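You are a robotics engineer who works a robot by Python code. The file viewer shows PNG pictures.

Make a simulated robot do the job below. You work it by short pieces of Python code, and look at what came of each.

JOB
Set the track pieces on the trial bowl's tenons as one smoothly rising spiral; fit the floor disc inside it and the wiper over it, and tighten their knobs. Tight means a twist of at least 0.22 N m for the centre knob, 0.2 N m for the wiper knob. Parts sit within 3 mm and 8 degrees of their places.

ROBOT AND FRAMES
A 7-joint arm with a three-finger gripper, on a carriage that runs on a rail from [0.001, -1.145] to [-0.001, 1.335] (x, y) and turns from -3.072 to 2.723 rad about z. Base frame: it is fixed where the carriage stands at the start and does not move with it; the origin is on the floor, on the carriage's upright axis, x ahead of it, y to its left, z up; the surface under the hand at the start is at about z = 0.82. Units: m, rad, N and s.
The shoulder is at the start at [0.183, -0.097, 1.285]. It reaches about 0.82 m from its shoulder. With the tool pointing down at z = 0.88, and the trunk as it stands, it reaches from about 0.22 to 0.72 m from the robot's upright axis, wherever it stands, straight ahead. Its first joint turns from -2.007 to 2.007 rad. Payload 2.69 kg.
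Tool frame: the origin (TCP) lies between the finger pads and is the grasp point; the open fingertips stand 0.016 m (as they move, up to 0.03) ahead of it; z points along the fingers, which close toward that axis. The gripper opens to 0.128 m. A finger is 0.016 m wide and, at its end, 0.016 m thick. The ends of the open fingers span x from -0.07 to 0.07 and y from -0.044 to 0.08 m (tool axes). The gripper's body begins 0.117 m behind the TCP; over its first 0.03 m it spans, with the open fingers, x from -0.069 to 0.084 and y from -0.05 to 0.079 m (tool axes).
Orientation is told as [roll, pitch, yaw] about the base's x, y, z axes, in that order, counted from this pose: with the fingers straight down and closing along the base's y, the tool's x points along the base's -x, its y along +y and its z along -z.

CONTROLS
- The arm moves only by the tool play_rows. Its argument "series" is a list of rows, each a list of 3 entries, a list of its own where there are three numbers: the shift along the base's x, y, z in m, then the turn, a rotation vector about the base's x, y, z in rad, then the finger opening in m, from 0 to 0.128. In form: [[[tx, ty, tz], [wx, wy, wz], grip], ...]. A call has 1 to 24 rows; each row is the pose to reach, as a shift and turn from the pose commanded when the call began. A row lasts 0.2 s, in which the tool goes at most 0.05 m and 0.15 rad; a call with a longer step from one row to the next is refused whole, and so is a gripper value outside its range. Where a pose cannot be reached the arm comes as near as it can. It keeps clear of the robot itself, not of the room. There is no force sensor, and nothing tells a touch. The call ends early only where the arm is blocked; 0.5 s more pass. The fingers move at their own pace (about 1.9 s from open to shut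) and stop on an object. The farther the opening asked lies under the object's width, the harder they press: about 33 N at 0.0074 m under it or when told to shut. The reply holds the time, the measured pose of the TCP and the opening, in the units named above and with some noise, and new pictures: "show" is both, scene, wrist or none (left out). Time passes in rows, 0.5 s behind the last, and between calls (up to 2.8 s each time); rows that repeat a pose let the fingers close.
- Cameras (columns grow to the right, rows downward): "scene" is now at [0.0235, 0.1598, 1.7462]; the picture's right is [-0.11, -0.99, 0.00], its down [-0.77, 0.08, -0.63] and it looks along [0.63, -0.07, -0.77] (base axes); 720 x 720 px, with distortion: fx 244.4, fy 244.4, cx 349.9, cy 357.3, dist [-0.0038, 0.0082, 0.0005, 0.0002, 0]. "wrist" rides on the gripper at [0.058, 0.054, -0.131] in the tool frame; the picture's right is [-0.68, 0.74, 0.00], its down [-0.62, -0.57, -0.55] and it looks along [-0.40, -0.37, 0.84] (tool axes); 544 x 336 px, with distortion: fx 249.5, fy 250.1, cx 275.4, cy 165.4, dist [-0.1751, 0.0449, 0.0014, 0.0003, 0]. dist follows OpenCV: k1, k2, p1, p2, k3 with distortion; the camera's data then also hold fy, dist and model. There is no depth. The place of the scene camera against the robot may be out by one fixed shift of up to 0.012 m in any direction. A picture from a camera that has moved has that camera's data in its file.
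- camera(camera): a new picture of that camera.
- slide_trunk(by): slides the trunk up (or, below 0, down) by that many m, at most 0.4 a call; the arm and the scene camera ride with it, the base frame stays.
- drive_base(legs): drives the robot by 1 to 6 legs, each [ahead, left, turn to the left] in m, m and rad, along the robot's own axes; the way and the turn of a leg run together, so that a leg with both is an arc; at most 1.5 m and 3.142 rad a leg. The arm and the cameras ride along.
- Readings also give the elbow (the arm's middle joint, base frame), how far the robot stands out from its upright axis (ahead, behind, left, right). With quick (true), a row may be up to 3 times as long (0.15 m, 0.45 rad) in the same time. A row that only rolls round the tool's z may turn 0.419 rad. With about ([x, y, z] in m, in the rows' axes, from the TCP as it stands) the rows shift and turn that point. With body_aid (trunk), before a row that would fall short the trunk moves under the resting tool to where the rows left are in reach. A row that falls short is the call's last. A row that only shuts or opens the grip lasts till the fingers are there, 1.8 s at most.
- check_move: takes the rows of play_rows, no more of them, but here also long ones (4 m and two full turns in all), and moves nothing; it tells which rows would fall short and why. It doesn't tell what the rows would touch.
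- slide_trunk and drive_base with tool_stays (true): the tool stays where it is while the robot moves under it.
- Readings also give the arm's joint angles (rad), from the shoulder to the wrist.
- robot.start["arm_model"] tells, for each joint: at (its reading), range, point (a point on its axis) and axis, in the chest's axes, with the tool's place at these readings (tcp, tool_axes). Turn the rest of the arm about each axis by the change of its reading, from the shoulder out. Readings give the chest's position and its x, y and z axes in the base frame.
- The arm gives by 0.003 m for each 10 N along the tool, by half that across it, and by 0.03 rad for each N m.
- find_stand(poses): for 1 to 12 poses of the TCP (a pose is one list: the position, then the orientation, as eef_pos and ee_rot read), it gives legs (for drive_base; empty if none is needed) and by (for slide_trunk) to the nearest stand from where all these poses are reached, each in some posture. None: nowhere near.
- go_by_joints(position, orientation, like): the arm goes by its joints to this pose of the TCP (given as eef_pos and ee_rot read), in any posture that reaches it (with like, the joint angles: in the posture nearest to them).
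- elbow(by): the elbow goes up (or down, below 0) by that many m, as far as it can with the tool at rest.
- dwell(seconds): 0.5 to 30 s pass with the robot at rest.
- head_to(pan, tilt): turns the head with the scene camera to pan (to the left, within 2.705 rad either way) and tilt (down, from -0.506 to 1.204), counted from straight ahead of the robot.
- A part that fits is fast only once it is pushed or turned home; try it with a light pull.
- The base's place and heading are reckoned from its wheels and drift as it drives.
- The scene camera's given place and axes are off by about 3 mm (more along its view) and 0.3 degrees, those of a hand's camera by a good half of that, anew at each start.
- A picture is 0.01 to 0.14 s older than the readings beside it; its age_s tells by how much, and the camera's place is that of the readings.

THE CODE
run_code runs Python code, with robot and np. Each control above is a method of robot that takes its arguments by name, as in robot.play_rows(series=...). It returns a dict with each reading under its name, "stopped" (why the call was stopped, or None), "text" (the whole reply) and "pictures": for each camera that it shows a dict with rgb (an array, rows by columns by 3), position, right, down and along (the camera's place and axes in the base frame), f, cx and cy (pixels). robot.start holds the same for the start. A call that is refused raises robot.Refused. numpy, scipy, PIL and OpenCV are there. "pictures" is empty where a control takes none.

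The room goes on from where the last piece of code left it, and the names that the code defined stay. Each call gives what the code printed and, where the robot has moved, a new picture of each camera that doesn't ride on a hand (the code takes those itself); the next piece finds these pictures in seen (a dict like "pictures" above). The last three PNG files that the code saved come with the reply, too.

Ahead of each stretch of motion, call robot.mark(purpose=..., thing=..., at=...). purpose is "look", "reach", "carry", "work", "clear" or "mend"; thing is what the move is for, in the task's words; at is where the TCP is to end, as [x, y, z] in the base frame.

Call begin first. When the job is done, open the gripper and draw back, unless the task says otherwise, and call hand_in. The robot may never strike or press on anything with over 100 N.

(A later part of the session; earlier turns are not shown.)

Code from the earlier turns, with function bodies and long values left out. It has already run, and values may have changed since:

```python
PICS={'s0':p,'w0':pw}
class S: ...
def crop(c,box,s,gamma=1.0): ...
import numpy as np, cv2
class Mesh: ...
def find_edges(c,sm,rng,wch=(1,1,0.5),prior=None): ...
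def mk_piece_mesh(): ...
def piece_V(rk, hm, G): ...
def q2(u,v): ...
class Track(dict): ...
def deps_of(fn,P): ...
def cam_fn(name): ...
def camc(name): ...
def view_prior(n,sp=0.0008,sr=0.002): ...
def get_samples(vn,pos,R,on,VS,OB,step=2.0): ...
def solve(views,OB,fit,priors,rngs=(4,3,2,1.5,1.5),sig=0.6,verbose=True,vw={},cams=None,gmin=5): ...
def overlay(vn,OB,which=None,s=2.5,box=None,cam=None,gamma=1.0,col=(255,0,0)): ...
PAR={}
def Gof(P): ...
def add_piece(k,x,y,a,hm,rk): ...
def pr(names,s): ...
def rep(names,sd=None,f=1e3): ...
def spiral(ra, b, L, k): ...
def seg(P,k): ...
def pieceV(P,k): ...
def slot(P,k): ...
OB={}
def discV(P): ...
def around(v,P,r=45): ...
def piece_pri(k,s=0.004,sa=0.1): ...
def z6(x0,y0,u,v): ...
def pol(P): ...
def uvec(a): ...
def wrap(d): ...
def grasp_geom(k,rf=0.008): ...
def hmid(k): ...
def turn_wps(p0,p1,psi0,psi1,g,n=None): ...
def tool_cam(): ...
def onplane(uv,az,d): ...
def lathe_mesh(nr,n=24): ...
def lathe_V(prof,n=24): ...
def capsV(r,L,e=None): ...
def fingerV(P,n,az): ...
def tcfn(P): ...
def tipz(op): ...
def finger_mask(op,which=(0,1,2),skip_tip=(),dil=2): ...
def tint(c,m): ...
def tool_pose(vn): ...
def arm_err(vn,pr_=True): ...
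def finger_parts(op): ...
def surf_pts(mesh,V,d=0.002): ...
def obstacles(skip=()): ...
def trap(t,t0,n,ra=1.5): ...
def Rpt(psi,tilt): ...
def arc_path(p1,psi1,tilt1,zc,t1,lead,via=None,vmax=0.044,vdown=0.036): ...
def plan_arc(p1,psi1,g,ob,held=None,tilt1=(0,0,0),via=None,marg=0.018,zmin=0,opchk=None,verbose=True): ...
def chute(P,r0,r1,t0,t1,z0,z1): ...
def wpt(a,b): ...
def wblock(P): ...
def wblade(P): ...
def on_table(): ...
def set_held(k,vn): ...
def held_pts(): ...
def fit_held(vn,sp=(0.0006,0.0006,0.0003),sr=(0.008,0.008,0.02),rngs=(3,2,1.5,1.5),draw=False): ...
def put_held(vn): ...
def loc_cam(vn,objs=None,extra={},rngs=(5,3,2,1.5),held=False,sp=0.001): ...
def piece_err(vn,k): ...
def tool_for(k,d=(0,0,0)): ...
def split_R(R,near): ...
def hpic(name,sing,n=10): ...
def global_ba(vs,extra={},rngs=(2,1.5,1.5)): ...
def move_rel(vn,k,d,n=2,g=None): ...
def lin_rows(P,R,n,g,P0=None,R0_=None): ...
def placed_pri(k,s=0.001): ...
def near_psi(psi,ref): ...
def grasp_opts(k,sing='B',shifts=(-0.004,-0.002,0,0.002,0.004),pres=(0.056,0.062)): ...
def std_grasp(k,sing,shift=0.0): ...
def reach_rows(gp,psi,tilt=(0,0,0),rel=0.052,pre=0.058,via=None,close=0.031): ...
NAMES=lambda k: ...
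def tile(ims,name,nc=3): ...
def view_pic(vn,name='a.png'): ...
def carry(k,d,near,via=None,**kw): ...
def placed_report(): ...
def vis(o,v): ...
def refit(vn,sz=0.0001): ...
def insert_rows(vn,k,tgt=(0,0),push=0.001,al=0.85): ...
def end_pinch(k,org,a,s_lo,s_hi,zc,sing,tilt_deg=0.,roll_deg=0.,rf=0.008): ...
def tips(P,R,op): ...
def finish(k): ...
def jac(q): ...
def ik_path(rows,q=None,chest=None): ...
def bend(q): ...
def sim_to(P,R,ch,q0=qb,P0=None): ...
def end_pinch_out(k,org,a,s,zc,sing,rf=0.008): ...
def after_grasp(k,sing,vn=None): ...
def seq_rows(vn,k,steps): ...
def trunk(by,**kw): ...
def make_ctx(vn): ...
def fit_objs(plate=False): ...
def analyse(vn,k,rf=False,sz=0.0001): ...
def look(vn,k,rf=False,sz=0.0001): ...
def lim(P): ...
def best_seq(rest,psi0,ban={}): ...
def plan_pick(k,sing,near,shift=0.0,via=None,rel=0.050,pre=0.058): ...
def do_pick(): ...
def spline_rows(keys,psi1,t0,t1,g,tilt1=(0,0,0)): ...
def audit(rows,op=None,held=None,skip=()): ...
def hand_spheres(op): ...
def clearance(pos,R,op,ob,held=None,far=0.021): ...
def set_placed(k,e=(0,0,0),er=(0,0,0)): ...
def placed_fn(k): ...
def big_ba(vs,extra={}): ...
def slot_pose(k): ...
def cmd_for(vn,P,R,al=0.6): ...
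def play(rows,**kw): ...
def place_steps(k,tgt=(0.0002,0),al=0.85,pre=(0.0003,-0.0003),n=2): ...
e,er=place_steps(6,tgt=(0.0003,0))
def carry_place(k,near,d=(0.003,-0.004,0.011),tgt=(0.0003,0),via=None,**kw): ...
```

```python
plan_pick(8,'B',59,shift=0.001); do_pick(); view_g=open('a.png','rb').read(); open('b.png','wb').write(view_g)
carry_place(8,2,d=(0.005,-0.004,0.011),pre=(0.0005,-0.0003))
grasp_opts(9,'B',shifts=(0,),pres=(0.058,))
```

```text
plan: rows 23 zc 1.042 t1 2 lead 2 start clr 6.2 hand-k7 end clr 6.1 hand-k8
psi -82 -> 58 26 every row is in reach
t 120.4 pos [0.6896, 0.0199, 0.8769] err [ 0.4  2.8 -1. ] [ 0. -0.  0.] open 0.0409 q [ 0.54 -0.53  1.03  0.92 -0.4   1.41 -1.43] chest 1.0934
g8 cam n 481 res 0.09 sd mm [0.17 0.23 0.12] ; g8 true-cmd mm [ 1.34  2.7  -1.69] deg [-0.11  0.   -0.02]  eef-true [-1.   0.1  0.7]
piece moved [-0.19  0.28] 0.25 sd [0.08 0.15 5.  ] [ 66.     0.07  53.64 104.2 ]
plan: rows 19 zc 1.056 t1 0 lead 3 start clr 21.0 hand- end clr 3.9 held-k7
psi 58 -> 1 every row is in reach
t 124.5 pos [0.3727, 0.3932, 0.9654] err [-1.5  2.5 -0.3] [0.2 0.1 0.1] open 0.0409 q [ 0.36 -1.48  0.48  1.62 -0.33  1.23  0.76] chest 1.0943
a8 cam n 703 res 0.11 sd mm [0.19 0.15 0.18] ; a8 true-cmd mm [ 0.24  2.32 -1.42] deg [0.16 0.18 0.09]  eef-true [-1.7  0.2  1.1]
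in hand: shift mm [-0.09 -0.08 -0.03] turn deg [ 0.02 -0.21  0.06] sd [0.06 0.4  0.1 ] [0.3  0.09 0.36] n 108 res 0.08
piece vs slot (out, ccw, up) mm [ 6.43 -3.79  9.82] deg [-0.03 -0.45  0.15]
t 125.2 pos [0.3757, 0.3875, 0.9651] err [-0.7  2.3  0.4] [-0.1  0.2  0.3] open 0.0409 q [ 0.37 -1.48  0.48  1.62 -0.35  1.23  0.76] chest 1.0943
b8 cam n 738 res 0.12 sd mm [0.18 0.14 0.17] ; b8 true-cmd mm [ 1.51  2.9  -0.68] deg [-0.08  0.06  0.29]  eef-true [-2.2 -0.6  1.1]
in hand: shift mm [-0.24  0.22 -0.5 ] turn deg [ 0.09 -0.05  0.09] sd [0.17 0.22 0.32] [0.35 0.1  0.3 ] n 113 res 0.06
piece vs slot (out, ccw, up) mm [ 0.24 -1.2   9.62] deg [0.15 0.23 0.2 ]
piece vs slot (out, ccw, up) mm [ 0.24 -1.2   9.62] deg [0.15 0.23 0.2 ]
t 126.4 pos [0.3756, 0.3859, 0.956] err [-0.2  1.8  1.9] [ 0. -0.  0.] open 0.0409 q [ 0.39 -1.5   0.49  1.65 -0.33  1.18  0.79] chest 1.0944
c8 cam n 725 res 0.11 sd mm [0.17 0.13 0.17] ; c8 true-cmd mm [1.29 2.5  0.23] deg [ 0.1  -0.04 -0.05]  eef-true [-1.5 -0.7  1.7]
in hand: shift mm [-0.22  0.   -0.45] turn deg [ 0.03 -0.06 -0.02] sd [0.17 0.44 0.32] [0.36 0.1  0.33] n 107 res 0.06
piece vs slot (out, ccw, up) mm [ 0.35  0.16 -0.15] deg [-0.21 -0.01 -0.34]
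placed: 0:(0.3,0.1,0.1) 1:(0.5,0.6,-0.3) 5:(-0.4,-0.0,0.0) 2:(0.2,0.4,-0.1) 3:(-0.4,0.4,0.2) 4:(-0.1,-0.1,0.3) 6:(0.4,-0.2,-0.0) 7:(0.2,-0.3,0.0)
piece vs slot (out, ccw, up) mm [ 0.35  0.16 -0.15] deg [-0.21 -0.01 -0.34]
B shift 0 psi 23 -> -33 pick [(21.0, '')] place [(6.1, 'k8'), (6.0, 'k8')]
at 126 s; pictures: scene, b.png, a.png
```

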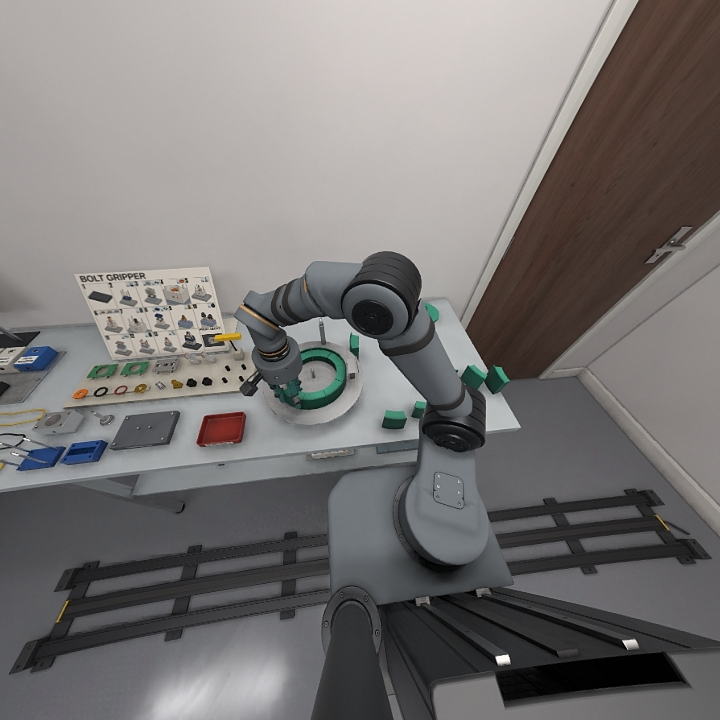

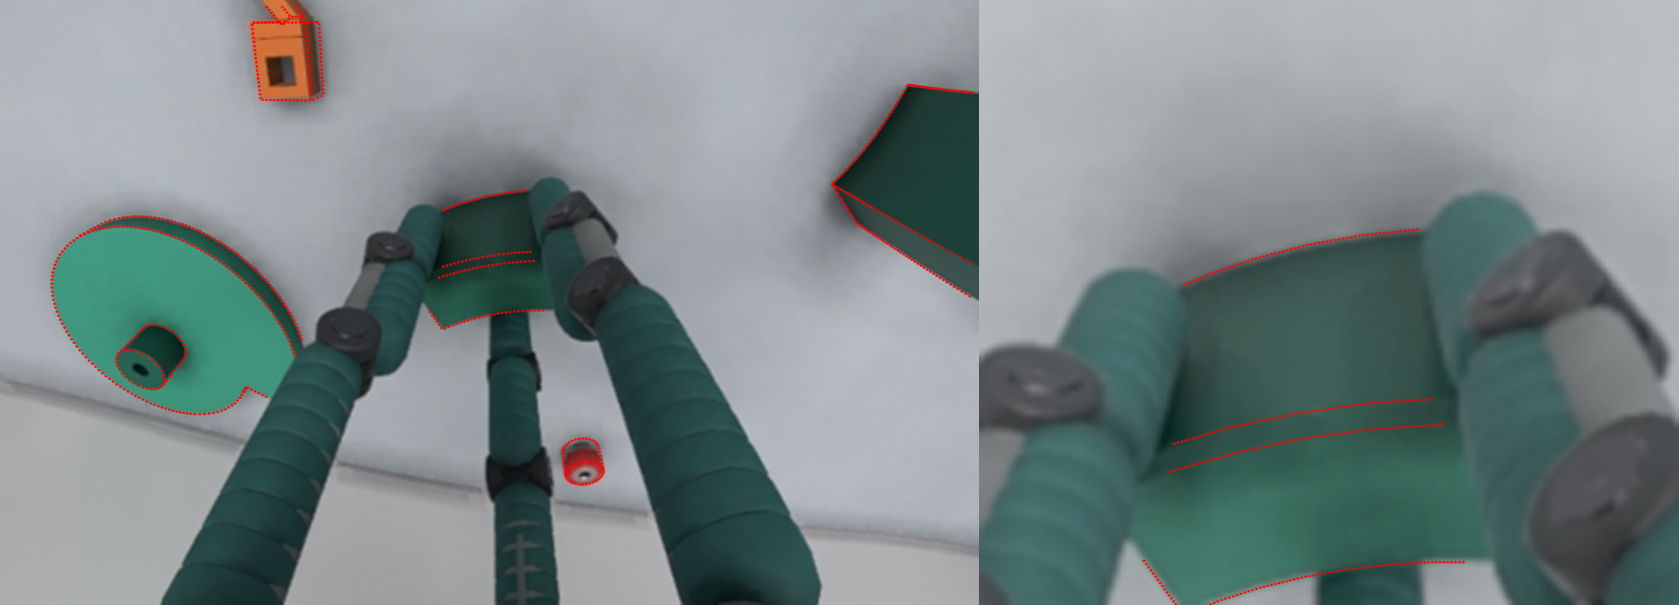

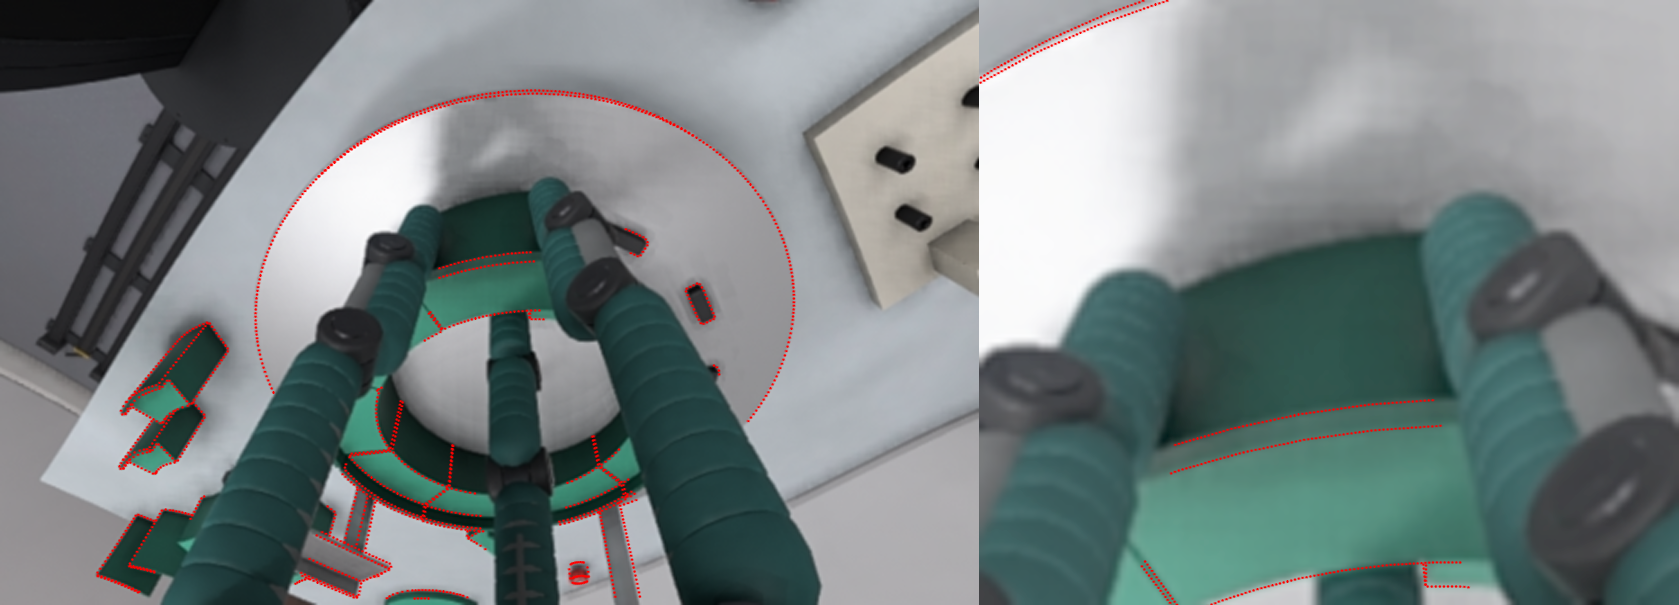

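```python
plan_pick(9,'B',23,shift=0.001); do_pick()
carry_place(9,-33,d=(0.005,-0.004,0.011),pre=(0.0005,-0.0003))
grasp_opts(10,'C',shifts=(0,),pres=(0.058,))
```

```text
plan: rows 16 zc 1.029 t1 2 lead 3 start clr 4.7 hand-k8 end clr 6.4 hand-k9
psi 0 -> 22 19 every row is in reach
t 131.4 pos [0.3333, 0.006, 0.8829] err [-0.9  1.4  0.8] [0.2 0.  0.1] open 0.0409 q [ 1.3  -1.52  0.26  2.45 -0.13  0.51 -0.3 ] chest 1.09
g9 cam n 829 res 0.08 sd mm [0.06 0.12 0.11] ; g9 true-cmd mm [ 0.69  1.42 -0.55] deg [ 0.05  0.07 -0.02]  eef-true [-1.6 -0.   1.3]
piece moved [-1.01  0.1 ] 0.15 sd [0.05 0.14 4.23] [110.     0.11  76.58 108.9 ]
plan: rows 19 zc 1.076 t1 4 lead 3 start clr 21.0 hand- end clr 4.1 held-k0
psi 22 -> -34 every row is in reach
t 135.6 pos [0.423, 0.4341, 0.9719] err [0.3 0.8 0.8] [ 0.1 -0.1  0. ] open 0.0409 q [ 0.36 -1.43  0.7   1.17 -0.44  1.52  1.21] chest 1.0888
a9 cam n 466 res 0.12 sd mm [0.27 0.19 0.21] ; a9 true-cmd mm [0.97 3.29 1.01] deg [ 0.14 -0.16  0.05]  eef-true [-0.6 -2.5 -0.2]
in hand: shift mm [-0.11  0.02  0.  ] turn deg [-0.01 -0.2  -0.2 ] sd [0.07 0.4  0.1 ] [0.3  0.09 0.36] n 79 res 0.08
piece vs slot (out, ccw, up) mm [ 6.45 -4.35 12.3 ] deg [-0.21 -0.26 -0.16]
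t 136.5 pos [0.4211, 0.4279, 0.9695] err [-0.1  0.5  0.9] [-0.1 -0.3 -0.2] open 0.0409 q [ 0.38 -1.44  0.69  1.19 -0.44  1.5   1.22] chest 1.0888
b9 cam n 518 res 0.13 sd mm [0.26 0.17 0.19] ; b9 true-cmd mm [1.66 2.5  0.28] deg [ 0.03 -0.1  -0.15]  eef-true [-1.8 -2.   0.6]
in hand: shift mm [-0.26  0.19 -0.62] turn deg [ 0.1  -0.08  0.11] sd [0.18 0.22 0.35] [0.35 0.1  0.29] n 99 res 0.09
piece vs slot (out, ccw, up) mm [ 0.26 -0.54  9.1 ] deg [ 0.09  0.07 -0.2 ]
piece vs slot (out, ccw, up) mm [ 0.26 -0.54  9.1 ] deg [ 0.09  0.07 -0.2 ]
t 137.6 pos [0.4209, 0.4283, 0.961] err [0.2 1.2 2.4] [-0.1 -0.2  0.1] open 0.0409 q [ 0.4  -1.46  0.71  1.2  -0.43  1.47  1.22] chest 1.0889
c9 cam n 545 res 0.12 sd mm [0.24 0.15 0.18] ; c9 true-cmd mm [1.34 2.33 1.41] deg [-0.02 -0.15  0.08]  eef-true [-1.1 -1.2  1. ]
in hand: shift mm [-0.24 -0.05 -0.59] turn deg [-0.   -0.09  0.01] sd [0.19 0.44 0.36] [0.36 0.11 0.33] n 91 res 0.09
piece vs slot (out, ccw, up) mm [0.25 0.25 0.22] deg [-0.02  0.07  0.23]
placed: 0:(0.5,0.0,0.1) 1:(0.5,0.6,-0.3) 5:(-0.4,-0.0,0.0) 2:(0.2,0.4,-0.1) 3:(-0.5,0.4,0.3) 4:(-0.2,-0.1,0.3) 6:(0.4,-0.3,0.0) 7:(0.1,-0.3,-0.0) 8:(0.3,0.2,-0.3)
piece vs slot (out, ccw, up) mm [0.25 0.25 0.22] deg [-0.02  0.07  0.23]
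C shift 0 psi -41 -> 53 pick [(13.1, 'k12')] place [(6.1, 'k9'), (5.9, 'k9')]
at 138 s; pictures: scene, a.png
```

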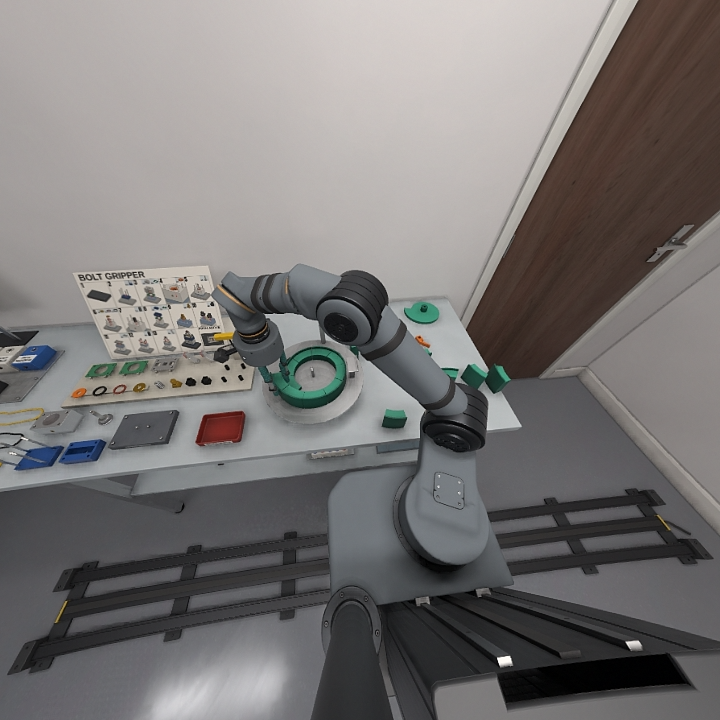

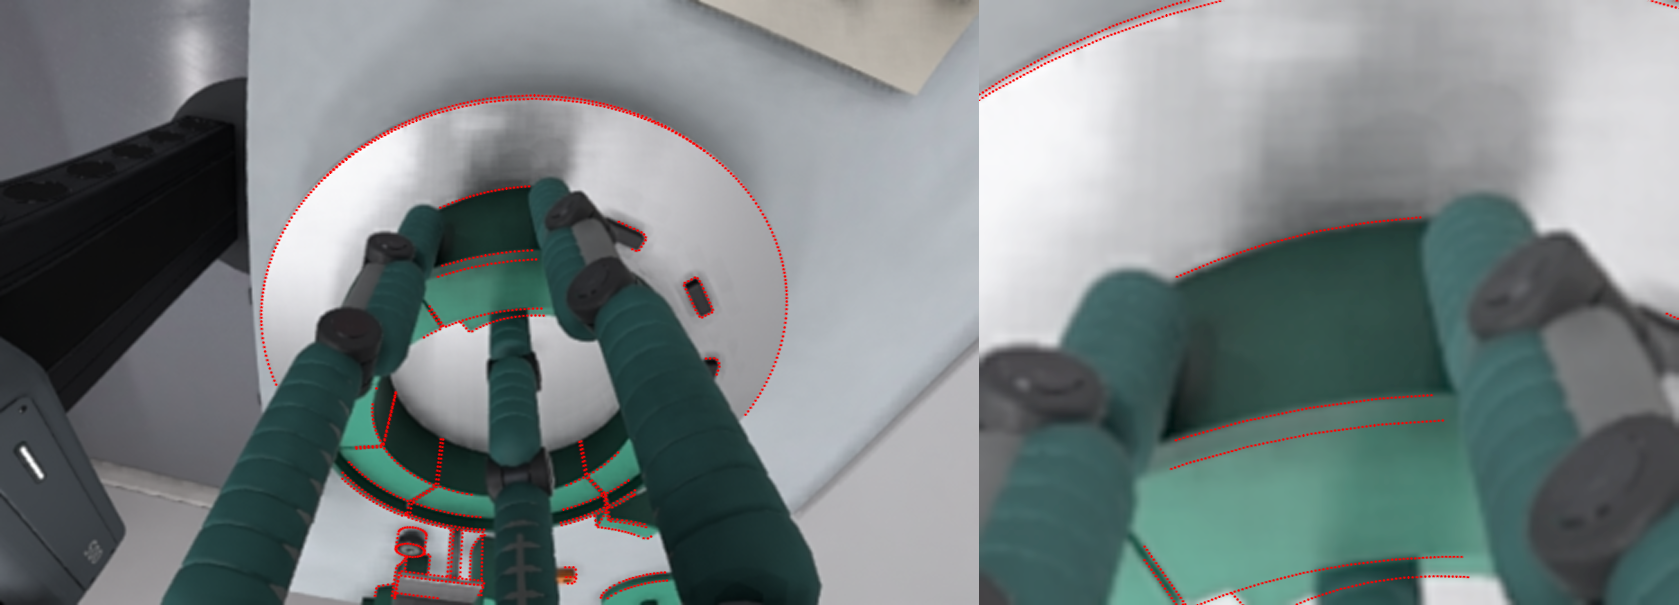

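```python
plan_pick(10,'C',-41,shift=0.0); do_pick()
carry_place(10,53,d=(0.005,-0.004,0.011),pre=(0.0005,-0.0003))
for s_ in'ABC': grasp_opts(11,s_,shifts=(0,),pres=(0.058,))
```

```text
plan: rows 20 zc 1.049 t1 2 lead 3 start clr 3.5 hand-k9 end clr 4.2 hand-k10
psi -33 -> -41 23 every row is in reach
t 143.4 pos [0.4509, -0.1046, 0.886] err [ 0.3 -0.2 -0.3] [-0.1  0.   0.1] open 0.0409 q [ 1.4  -1.26  0.57  1.83 -0.23  0.87  0.35] chest 1.0903
g10 cam n 596 res 0.08 sd mm [0.08 0.11 0.11] ; g10 true-cmd mm [ 1.37  0.09 -1.54] deg [-0.16 -0.07  0.17]  eef-true [-1.1 -0.3  1.2]
piece moved [ 0.3 -0.3] 1.75 sd [0.05 0.05 2.61] [116.     0.09  93.02 106.7 ]
plan: rows 21 zc 1.079 t1 4 lead 3 start clr 18.8 hand-k12 end clr 2.6 held-k1
psi -41 -> 52 every row is in reach
t 148.1 pos [0.4882, 0.4433, 0.9747] err [-0.6  1.1  0.4] [ 0.5 -0.1  0.1] open 0.0406 q [ 0.26 -1.2   0.82  0.93 -0.5   1.66 -0.46] chest 1.0889
a10 cam n 777 res 0.09 sd mm [0.29 0.28 0.25] ; a10 true-cmd mm [ 0.65  2.89 -0.59] deg [ 0.28 -0.09  0.01]  eef-true [-1.3 -1.8  1. ]
in hand: shift mm [-0.02  0.16 -0.01] turn deg [ 0.02 -0.1  -0.08] sd [0.11 0.08 0.09] [0.2  0.38 0.16] n 88 res 0.07
piece vs slot (out, ccw, up) mm [ 6.15 -2.99 10.67] deg [-0.03 -0.39 -0.07]
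t 148.8 pos [0.4844, 0.4391, 0.9735] err [-0.7  0.9  0.7] [ 0.2 -0.2 -0.1] open 0.0406 q [ 0.27 -1.22  0.81  0.95 -0.5   1.66 -0.45] chest 1.0889
b10 cam n 759 res 0.09 sd mm [0.28 0.26 0.22] ; b10 true-cmd mm [0.56 2.76 0.37] deg [ 0.24 -0.24  0.  ]  eef-true [-1.3 -1.8  0.4]
in hand: shift mm [-0.03  0.02  0.02] turn deg [0.02 0.08 0.03] sd [0.12 0.21 0.35] [0.34 0.37 0.17] n 77 res 0.07
piece vs slot (out, ccw, up) mm [ 0.95 -0.05 10.14] deg [-0.15  0.01 -0.01]
piece vs slot (out, ccw, up) mm [ 0.95 -0.05 10.14] deg [-0.15  0.01 -0.01]
t 149.7 pos [0.4853, 0.4379, 0.9641] err [0.3 0.3 2.4] [ 0.2  0.2 -0.1] open 0.0406 q [ 0.29 -1.23  0.83  0.96 -0.48  1.63 -0.45] chest 1.089
c10 cam n 776 res 0.1 sd mm [0.27 0.26 0.21] ; c10 true-cmd mm [1.17 2.5  1.65] deg [ 0.24  0.28 -0.07]  eef-true [-0.9 -2.2  0.7]
in hand: shift mm [-0.05  0.05  0.04] turn deg [-0.04  0.11  0.02] sd [0.12 0.21 0.35] [0.34 0.37 0.16] n 75 res 0.05
piece vs slot (out, ccw, up) mm [0.14 0.09 0.41] deg [ 0.51  0.09 -0.07]
placed: 0:(0.4,-0.0,0.1) 1:(0.2,0.5,-0.3) 5:(-0.5,0.0,-0.0) 2:(0.2,0.5,-0.1) 3:(-0.5,0.5,0.2) 4:(-0.1,-0.1,0.4) 6:(0.3,-0.3,0.1) 7:(0.1,-0.3,-0.0) 8:(0.3,0.2,-0.4) 9:(0.4,0.5,0.5)
piece vs slot (out, ccw, up) mm [0.14 0.09 0.41] deg [ 0.51  0.09 -0.07]
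A shift 0 psi -98 -> 141 pick [(21.0, '')] place [(5.8, 'k10'), (5.7, 'k10')]
B shift 0 psi 22 -> -99 pick [(21.0, '')] place [(5.8, 'k10'), (5.7, 'k10')]
C shift 0 psi 142 -> 21 pick [(21.0, '')] place [(5.8, 'k10'), (5.7, 'k10')]
at 150 s; pictures: scene, a.png
```

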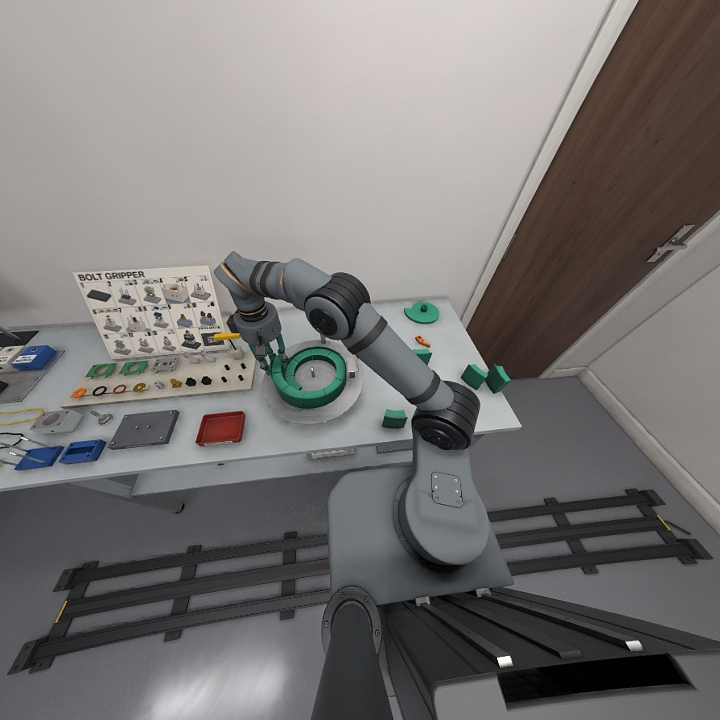

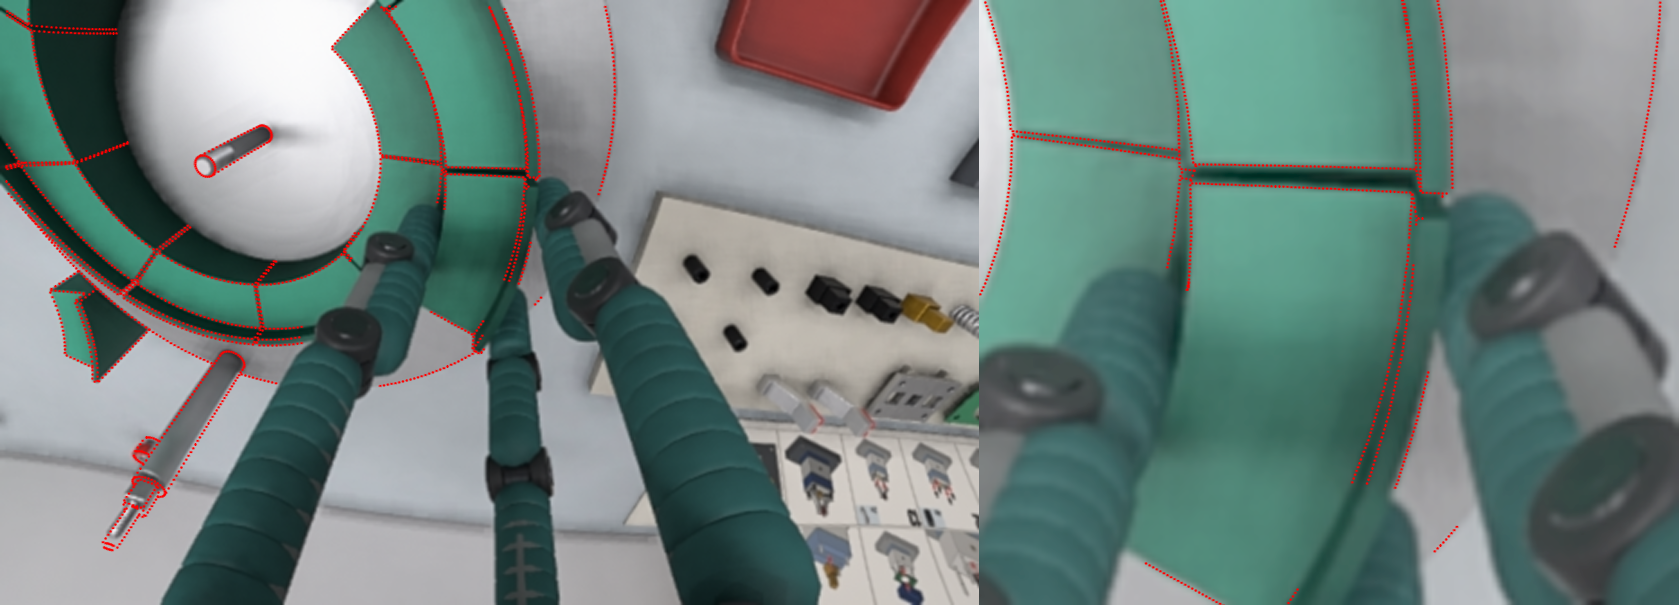

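```python
plan_pick(11,'C',142,shift=0.001); do_pick()
robot.mark(purpose='carry',thing=NAMES(11),at=[float(x) for x in tool_for(11)[0]])
trunk(0.075)
carry_place(11,21,d=(0.005,-0.004,0.011),pre=(0.0005,-0.0003))
grasp_opts(12,'C',shifts=(-0.002,0,0.002),pres=(0.058,))
```

```text
plan: rows 17 zc 1.037 t1 2 lead 2 start clr 3.0 hand-k10 end clr 6.3 hand-k11
psi 52 -> 141 20 every row is in reach
t 155.0 pos [0.3112, 0.1043, 0.8901] err [ 0.9  0.8 -0.4] [-0.2 -0.1  0.1] open 0.0407 q [ 1.23 -1.88  0.25  2.39 -0.16  0.58 -1.95] chest 1.0892
g11 cam n 332 res 0.17 sd mm [0.29 0.36 0.33] ; g11 true-cmd mm [ 0.9   1.97 -0.29] deg [-0.26 -0.07  0.01]  eef-true [-0.  -1.1 -0.1]
piece moved [-0.55 -0.35] 0.82 sd [0.05 0.05 2.43] [112.     0.1   86.53 107.  ]
trunk None [0.3097, 0.1031, 0.9653] [-0.6 -0.4 -0.2] [1.204, -1.859, 0.243, 2.405, -0.152, 0.576, -1.95] [0.0008, 0.1026, 1.1633]
plan: rows 20 zc 1.085 t1 0 lead 3 start clr 21.0 hand- end clr 2.7 held-k1
psi 141 -> 19 every row is in reach
t 161.0 pos [0.5487, 0.4131, 0.9797] err [ 1.3 -0.6 -0. ] [-0.1 -0.1 -0.1] open 0.0407 q [ 0.29 -1.1   0.99  0.87 -0.44  1.52  0.03] chest 1.1649
a11 cam n 895 res 0.09 sd mm [0.26 0.18 0.2 ] ; a11 true-cmd mm [ 3.41  1.5  -0.24] deg [ 0.02 -0.11 -0.06]  eef-true [-2.1 -2.1  0.2]
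in hand: shift mm [0.01 0.04 0.03] turn deg [-0.09 -0.22 -0.13] sd [0.08 0.08 0.09] [0.21 0.28 0.15] n 91 res 0.08
piece vs slot (out, ccw, up) mm [ 6.26 -5.95 11.08] deg [-0.16 -0.3  -0.18]
t 161.9 pos [0.5412, 0.4138, 0.9768] err [ 0.5  0.4 -1.1] [ 0.2 -0.  -0.3] open 0.0407 q [ 0.31 -1.13  0.98  0.9  -0.43  1.51  0.04] chest 1.1648
b11 cam n 862 res 0.08 sd mm [0.25 0.17 0.19] ; b11 true-cmd mm [ 2.23  1.99 -0.17] deg [ 0.19  0.06 -0.17]  eef-true [-1.7 -1.6 -1. ]
in hand: shift mm [-0.03  0.08  0.14] turn deg [-0.05  0.11  0.  ] sd [0.12 0.21 0.35] [0.34 0.36 0.16] n 77 res 0.07
piece vs slot (out, ccw, up) mm [0.79 0.49 9.39] deg [ 0.24 -0.02 -0.12]
piece vs slot (out, ccw, up) mm [0.79 0.49 9.39] deg [ 0.24 -0.02 -0.12]
t 163.2 pos [0.5406, 0.4133, 0.9689] err [-0.1  0.4  1.3] [-0.   0.2  0.3] open 0.0407 q [ 0.3  -1.12  0.98  0.91 -0.44  1.51  0.03] chest 1.1548
c11 cam n 822 res 0.08 sd mm [0.24 0.17 0.18] ; c11 true-cmd mm [1.82 2.26 0.67] deg [-0.03  0.25  0.11]  eef-true [-1.9 -1.9  0.7]
in hand: shift mm [-0.02  0.02  0.08] turn deg [ 0.    0.15 -0.04] sd [0.14 0.36 0.46] [0.43 0.38 0.16] n 58 res 0.07
piece vs slot (out, ccw, up) mm [-0.06  0.35 -0.11] deg [-0.01  0.29  0.28]
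placed: 0:(0.5,-0.1,0.2) 1:(0.4,0.6,-0.4) 5:(-0.5,-0.0,0.0) 2:(0.2,0.5,-0.3) 3:(-0.6,0.4,0.2) 4:(-0.1,-0.2,0.5) 6:(0.3,-0.2,0.0) 7:(0.1,-0.3,-0.0) 8:(0.3,0.2,-0.4) 9:(0.4,0.5,0.5) 10:(0.5,-0.1,-0.2)
piece vs slot (out, ccw, up) mm [-0.06  0.35 -0.11] deg [-0.01  0.29  0.28]
C shift -0.002 psi 92 -> -10 pick [(11.2, 'k13')] place [(4.2, 'k11'), (4.7, 'k11')]
C shift 0 psi 91 -> -11 pick [(12.0, 'k13')] place [(6.0, 'k11'), (5.9, 'k11')]
C shift 0.002 psi 90 -> -12 pick [(12.8, 'k13')] place [(8.0, 'k11'), (7.3, 'k11')]
at 163 s; pictures: scene, a.png
```

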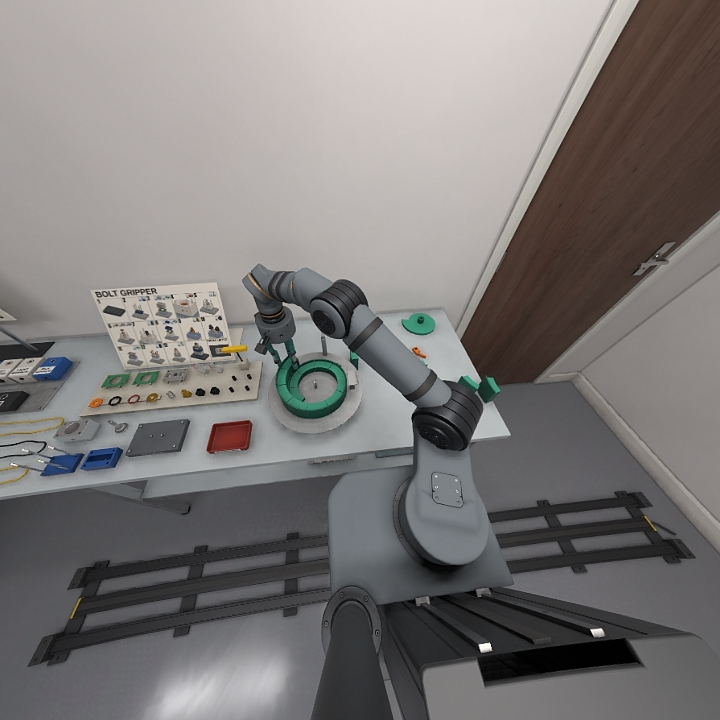

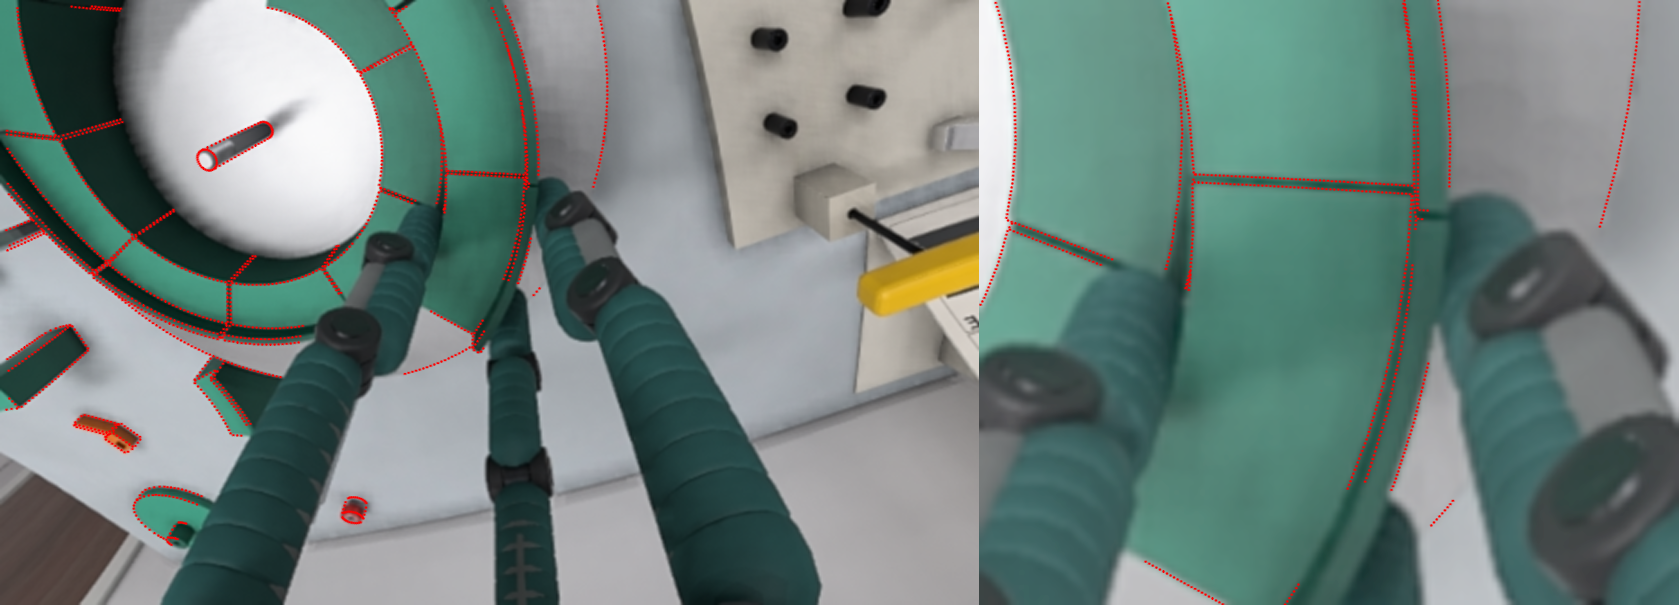

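```python
plan_pick(12,'C',91,shift=0.001); do_pick()
carry_place(12,-11,d=(0.005,-0.004,0.011),pre=(0.0005,-0.0003),via=(0.50,0.15))
grasp_opts(13,'C',shifts=(-0.002,0,0.002),pres=(0.058,))
```

```text
plan: rows 21 zc 1.043 t1 2 lead 3 start clr 2.9 hand-k11 end clr 4.2 hand-k12
psi 20 -> 91 24 every row is in reach
t 169.5 pos [0.4322, -0.1884, 0.8964] err [0.6 2.3 1.7] [0.1 0.1 0. ] open 0.0407 q [ 1.54 -1.2   0.76  1.74 -0.19  0.75 -2.13] chest 1.157
g12 cam n 323 res 0.08 sd mm [0.11 0.12 0.24] ; g12 true-cmd mm [0.74 3.23 0.03] deg [-0.05 -0.01 -0.03]  eef-true [-0.2 -0.9  1.6]
piece moved [-1.01  1.01] 0.76 sd [0.05 0.05 2.48] [123.     0.11  95.54 109.6 ]
plan: rows 22 zc 1.089 t1 0 lead 3 start clr 16.6 hand-k13 end clr 2.6 held-k2
psi 91 -> -12 every row is in reach
t 174.4 pos [0.5822, 0.3586, 0.9839] err [ 0.2  0.4 -0.4] [ 0.   0.1 -0.1] open 0.0407 q [ 0.38 -1.08  0.97  0.84 -0.47  1.58  0.44] chest 1.1541
a12 cam n 960 res 0.08 sd mm [0.2  0.16 0.19] ; a12 true-cmd mm [ 2.12  1.83 -0.57] deg [ 0.03  0.09 -0.12]  eef-true [-1.9 -1.4  0.2]
in hand: shift mm [0.02 0.02 0.01] turn deg [-0.06 -0.22 -0.07] sd [0.09 0.08 0.09] [0.2  0.31 0.16] n 89 res 0.08
piece vs slot (out, ccw, up) mm [ 5.77 -4.33 10.75] deg [-0.01 -0.15 -0.19]
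t 175.0 pos [0.5786, 0.3622, 0.9829] err [2.  1.6 0.2] [ 0.  -0.2 -0.1] open 0.0407 q [ 0.4  -1.1   0.97  0.85 -0.46  1.57  0.46] chest 1.1541
b12 cam n 925 res 0.08 sd mm [0.2  0.15 0.18] ; b12 true-cmd mm [2.59 1.74 0.28] deg [ 0.1  -0.14 -0.25]  eef-true [-0.6 -0.2 -0.1]
in hand: shift mm [-0.    0.02  0.03] turn deg [-0.07  0.01 -0.01] sd [0.13 0.22 0.37] [0.36 0.37 0.16] n 76 res 0.08
piece vs slot (out, ccw, up) mm [ 1.8  -0.64 10.02] deg [ 0.01 -0.24 -0.13]
piece vs slot (out, ccw, up) mm [ 1.8  -0.64 10.02] deg [ 0.01 -0.24 -0.13]
t 175.9 pos [0.5774, 0.3608, 0.9732] err [ 2.  -0.1  1.5] [0.2 0.1 0.1] open 0.0407 q [ 0.4  -1.11  0.99  0.86 -0.45  1.55  0.46] chest 1.1541
c12 cam n 914 res 0.08 sd mm [0.19 0.15 0.17] ; c12 true-cmd mm [2.56 1.46 1.32] deg [0.22 0.15 0.12]  eef-true [-0.6 -1.6  0.1]
in hand: shift mm [ 0.03 -0.09 -0.09] turn deg [-0.02  0.02 -0.04] sd [0.15 0.37 0.48] [0.44 0.38 0.18] n 54 res 0.09
piece vs slot (out, ccw, up) mm [ 0.01 -0.13  0.17] deg [0.2  0.25 0.37]
placed: 0:(0.5,-0.1,0.2) 1:(0.4,0.5,-0.3) 5:(-0.4,-0.0,-0.0) 2:(0.2,0.6,-0.3) 3:(-0.6,0.4,0.2) 4:(-0.1,-0.2,0.5) 6:(0.3,-0.2,-0.0) 7:(-0.0,-0.3,-0.0) 8:(0.3,0.2,-0.4) 9:(0.4,0.5,0.5) 10:(0.5,-0.1,-0.2) 11:(0.0,0.3,0.1)
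piece vs slot (out, ccw, up) mm [ 0.01 -0.13  0.17] deg [0.2  0.25 0.37]
C shift -0.002 psi 64 -> -41 pick [(21.0, '')] place [(3.6, 'k12'), (4.2, 'k12')]
C shift 0 psi 63 -> -42 pick [(21.0, '')] place [(5.4, 'k12'), (5.3, 'k12')]
C shift 0.002 psi 62 -> -43 pick [(21.0, '')] place [(7.4, 'k12'), (6.8, 'k12')]
at 176 s; pictures: scene, a.png
```

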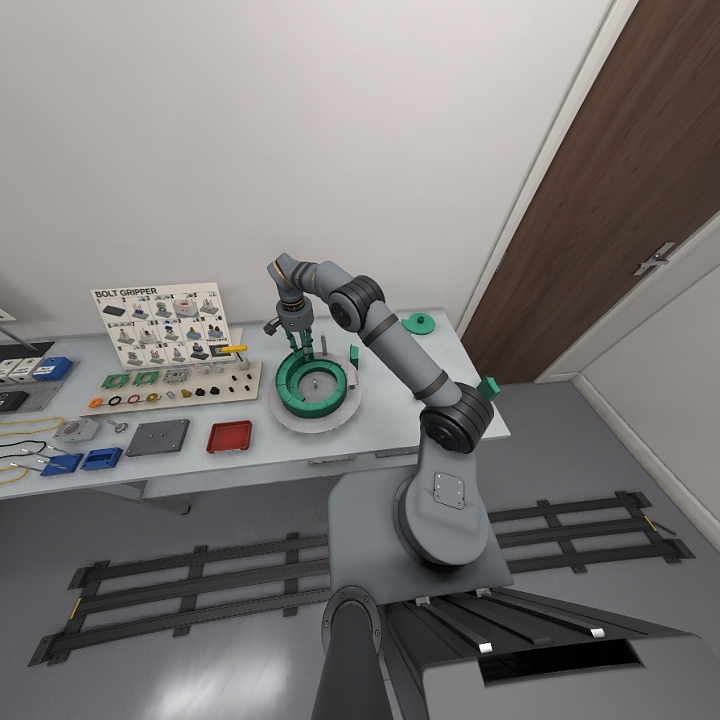

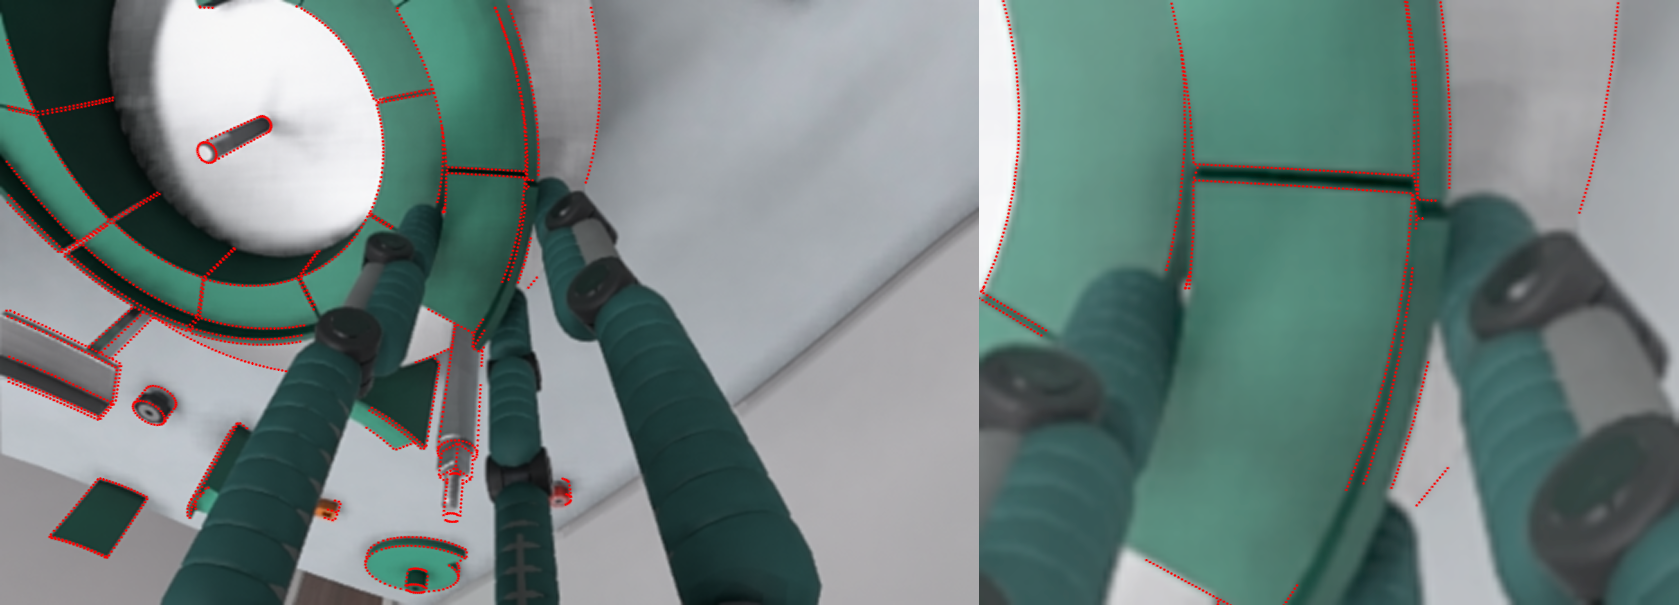

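```python
pv=['v4','a1','c1','a10','c10','a12','c12','b4','c3']
PAR['P.sr']=0.0027
sd,_=solve(pv,OB,['post','neck','pstud'],dict(pr(['P.x','P.y','P.r','P.h1','P.h2','P.h3','P.sq','P.sr'],0.002),**pr(['P.a'],0.1)),rngs=(3,2,1.5,1.5)); rep(['P.x','P.y','P.r','P.h1','P.h2','P.h3','P.sq','P.sr','P.a'],sd); print(pol(np.array([PAR['P.x'],PAR['P.y'],0.9])),np.degrees(PAR['P.a']))
ptop=np.array([PAR['P.x'],PAR['P.y'],PAR['B.z']+0.103])
tile([crop(PICS[v],around(v,ptop,35),6) for v in('a1','a10','a12','c12')]+[overlay(v,OB,['post','neck','pstud'],s=6,box=around(v,ptop,35)) for v in('a1','a10','a12','c12')],'a.png',4)
```

```text
v4 n 103 med res 0.17 | a1 n 226 med res 0.3 | c1 n 228 med res 0.27 | a10 n 166 med res 0.24 | c10 n 170 med res 0.2 | a12 n 114 med res 0.3 | c12 n 141 med res 0.21 | b4 n 119 med res 0.18 | c3 n 76 med res 0.35 | 
P.x=607.24±0.04  P.y=294.41±0.05  P.r=8.07±0.03  P.h1=88.59±0.09  P.h2=102.08±0.08  P.h3=118.92±0.19  P.sq=9.53±0.06  P.sr=2.89±0.04  P.a=-264.17±12.28
r 146.1 ang -14.7 h 1.9 -15.136007814131677
at 176 s; pictures: a.png
```

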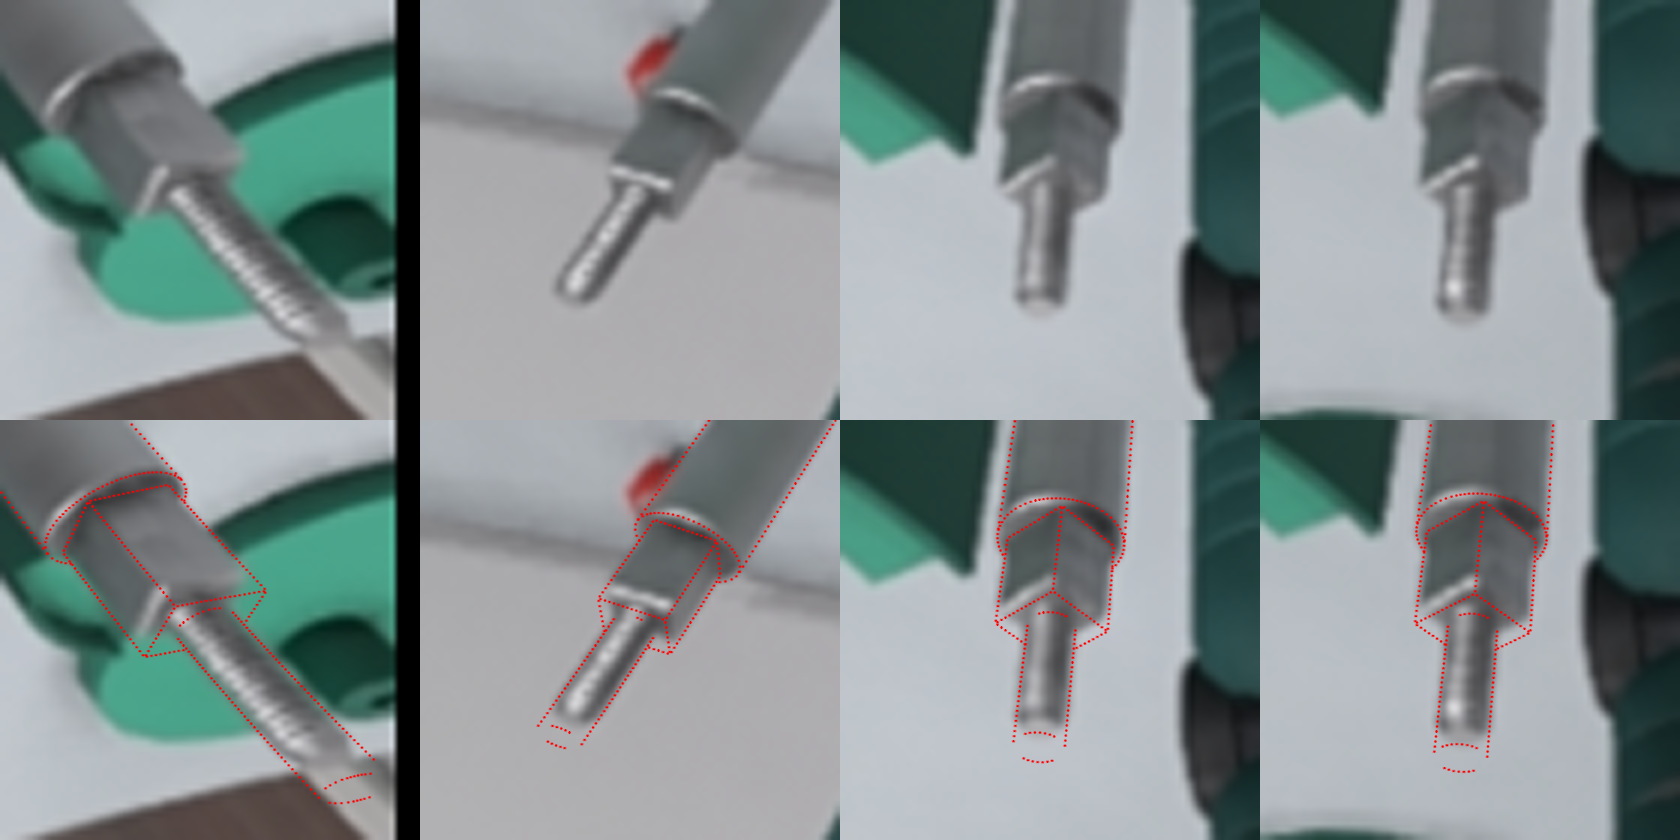

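```python
PAR.update({'P.h1':0.089,'P.h2':0.1013,'P.h3':0.1167}); ARM0=np.array([0.0017,0.0020,-0.0001])
plan_pick(13,'C',63,shift=0.0,pre=0.062); do_pick()
for d in((0.004,-0.004,0.011),(0.004,-0.003,0.011),(0.0035,-0.003,0.011)):
    P,R=tool_for(13,d); ob=obstacles(); obp=obstacles(skip=[o for o in OB if o not in('post','neck','pstud')])
    print(d,min(clearance(P+[0,0,z],R,0.0407,ob,held_pts()) for z in np.arange(0,0.1,0.006)),min(clearance(P+[0,0,z],R,0.0407,obp,held_pts()) for z in np.arange(0,0.1,0.006)))
```

```text
plan: rows 23 zc 1.077 t1 2 lead 2 start clr 4.3 hand-k12 end clr 4.7 hand-k13
psi -12 -> 63 26 every row is in reach
t 182.8 pos [0.4145, -0.2555, 0.9001] err [0.3 1.5 1.4] [-0.  -0.1  0. ] open 0.0412 q [ 1.61 -1.1   0.8   1.61 -0.22  0.85 -1.83] chest 1.1556
g13 cam n 157 res 0.05 sd mm [0.47 0.53 0.63] ; g13 true-cmd mm [1.67 2.49 1.15] deg [-0.1   0.1  -0.03]  eef-true [-1.4 -1.   0.2]
piece moved [0.18 0.57] -0.28 sd [0.06 0.05 2.39] [128.     0.17  87.8  116.6 ]
(0.004, -0.004, 0.011) (0.00455614136971908, 'held-t13') (0.0070707556810696865, 'held-post')
(0.004, -0.003, 0.011) (0.004556016976300894, 'held-t13') (0.00700060626666403, 'held-post')
(0.0035, -0.003, 0.011) (0.004489490100398346, 'held-k3') (0.007500217351055098, 'held-post')
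at 183 s; pictures: scene, a.png
```

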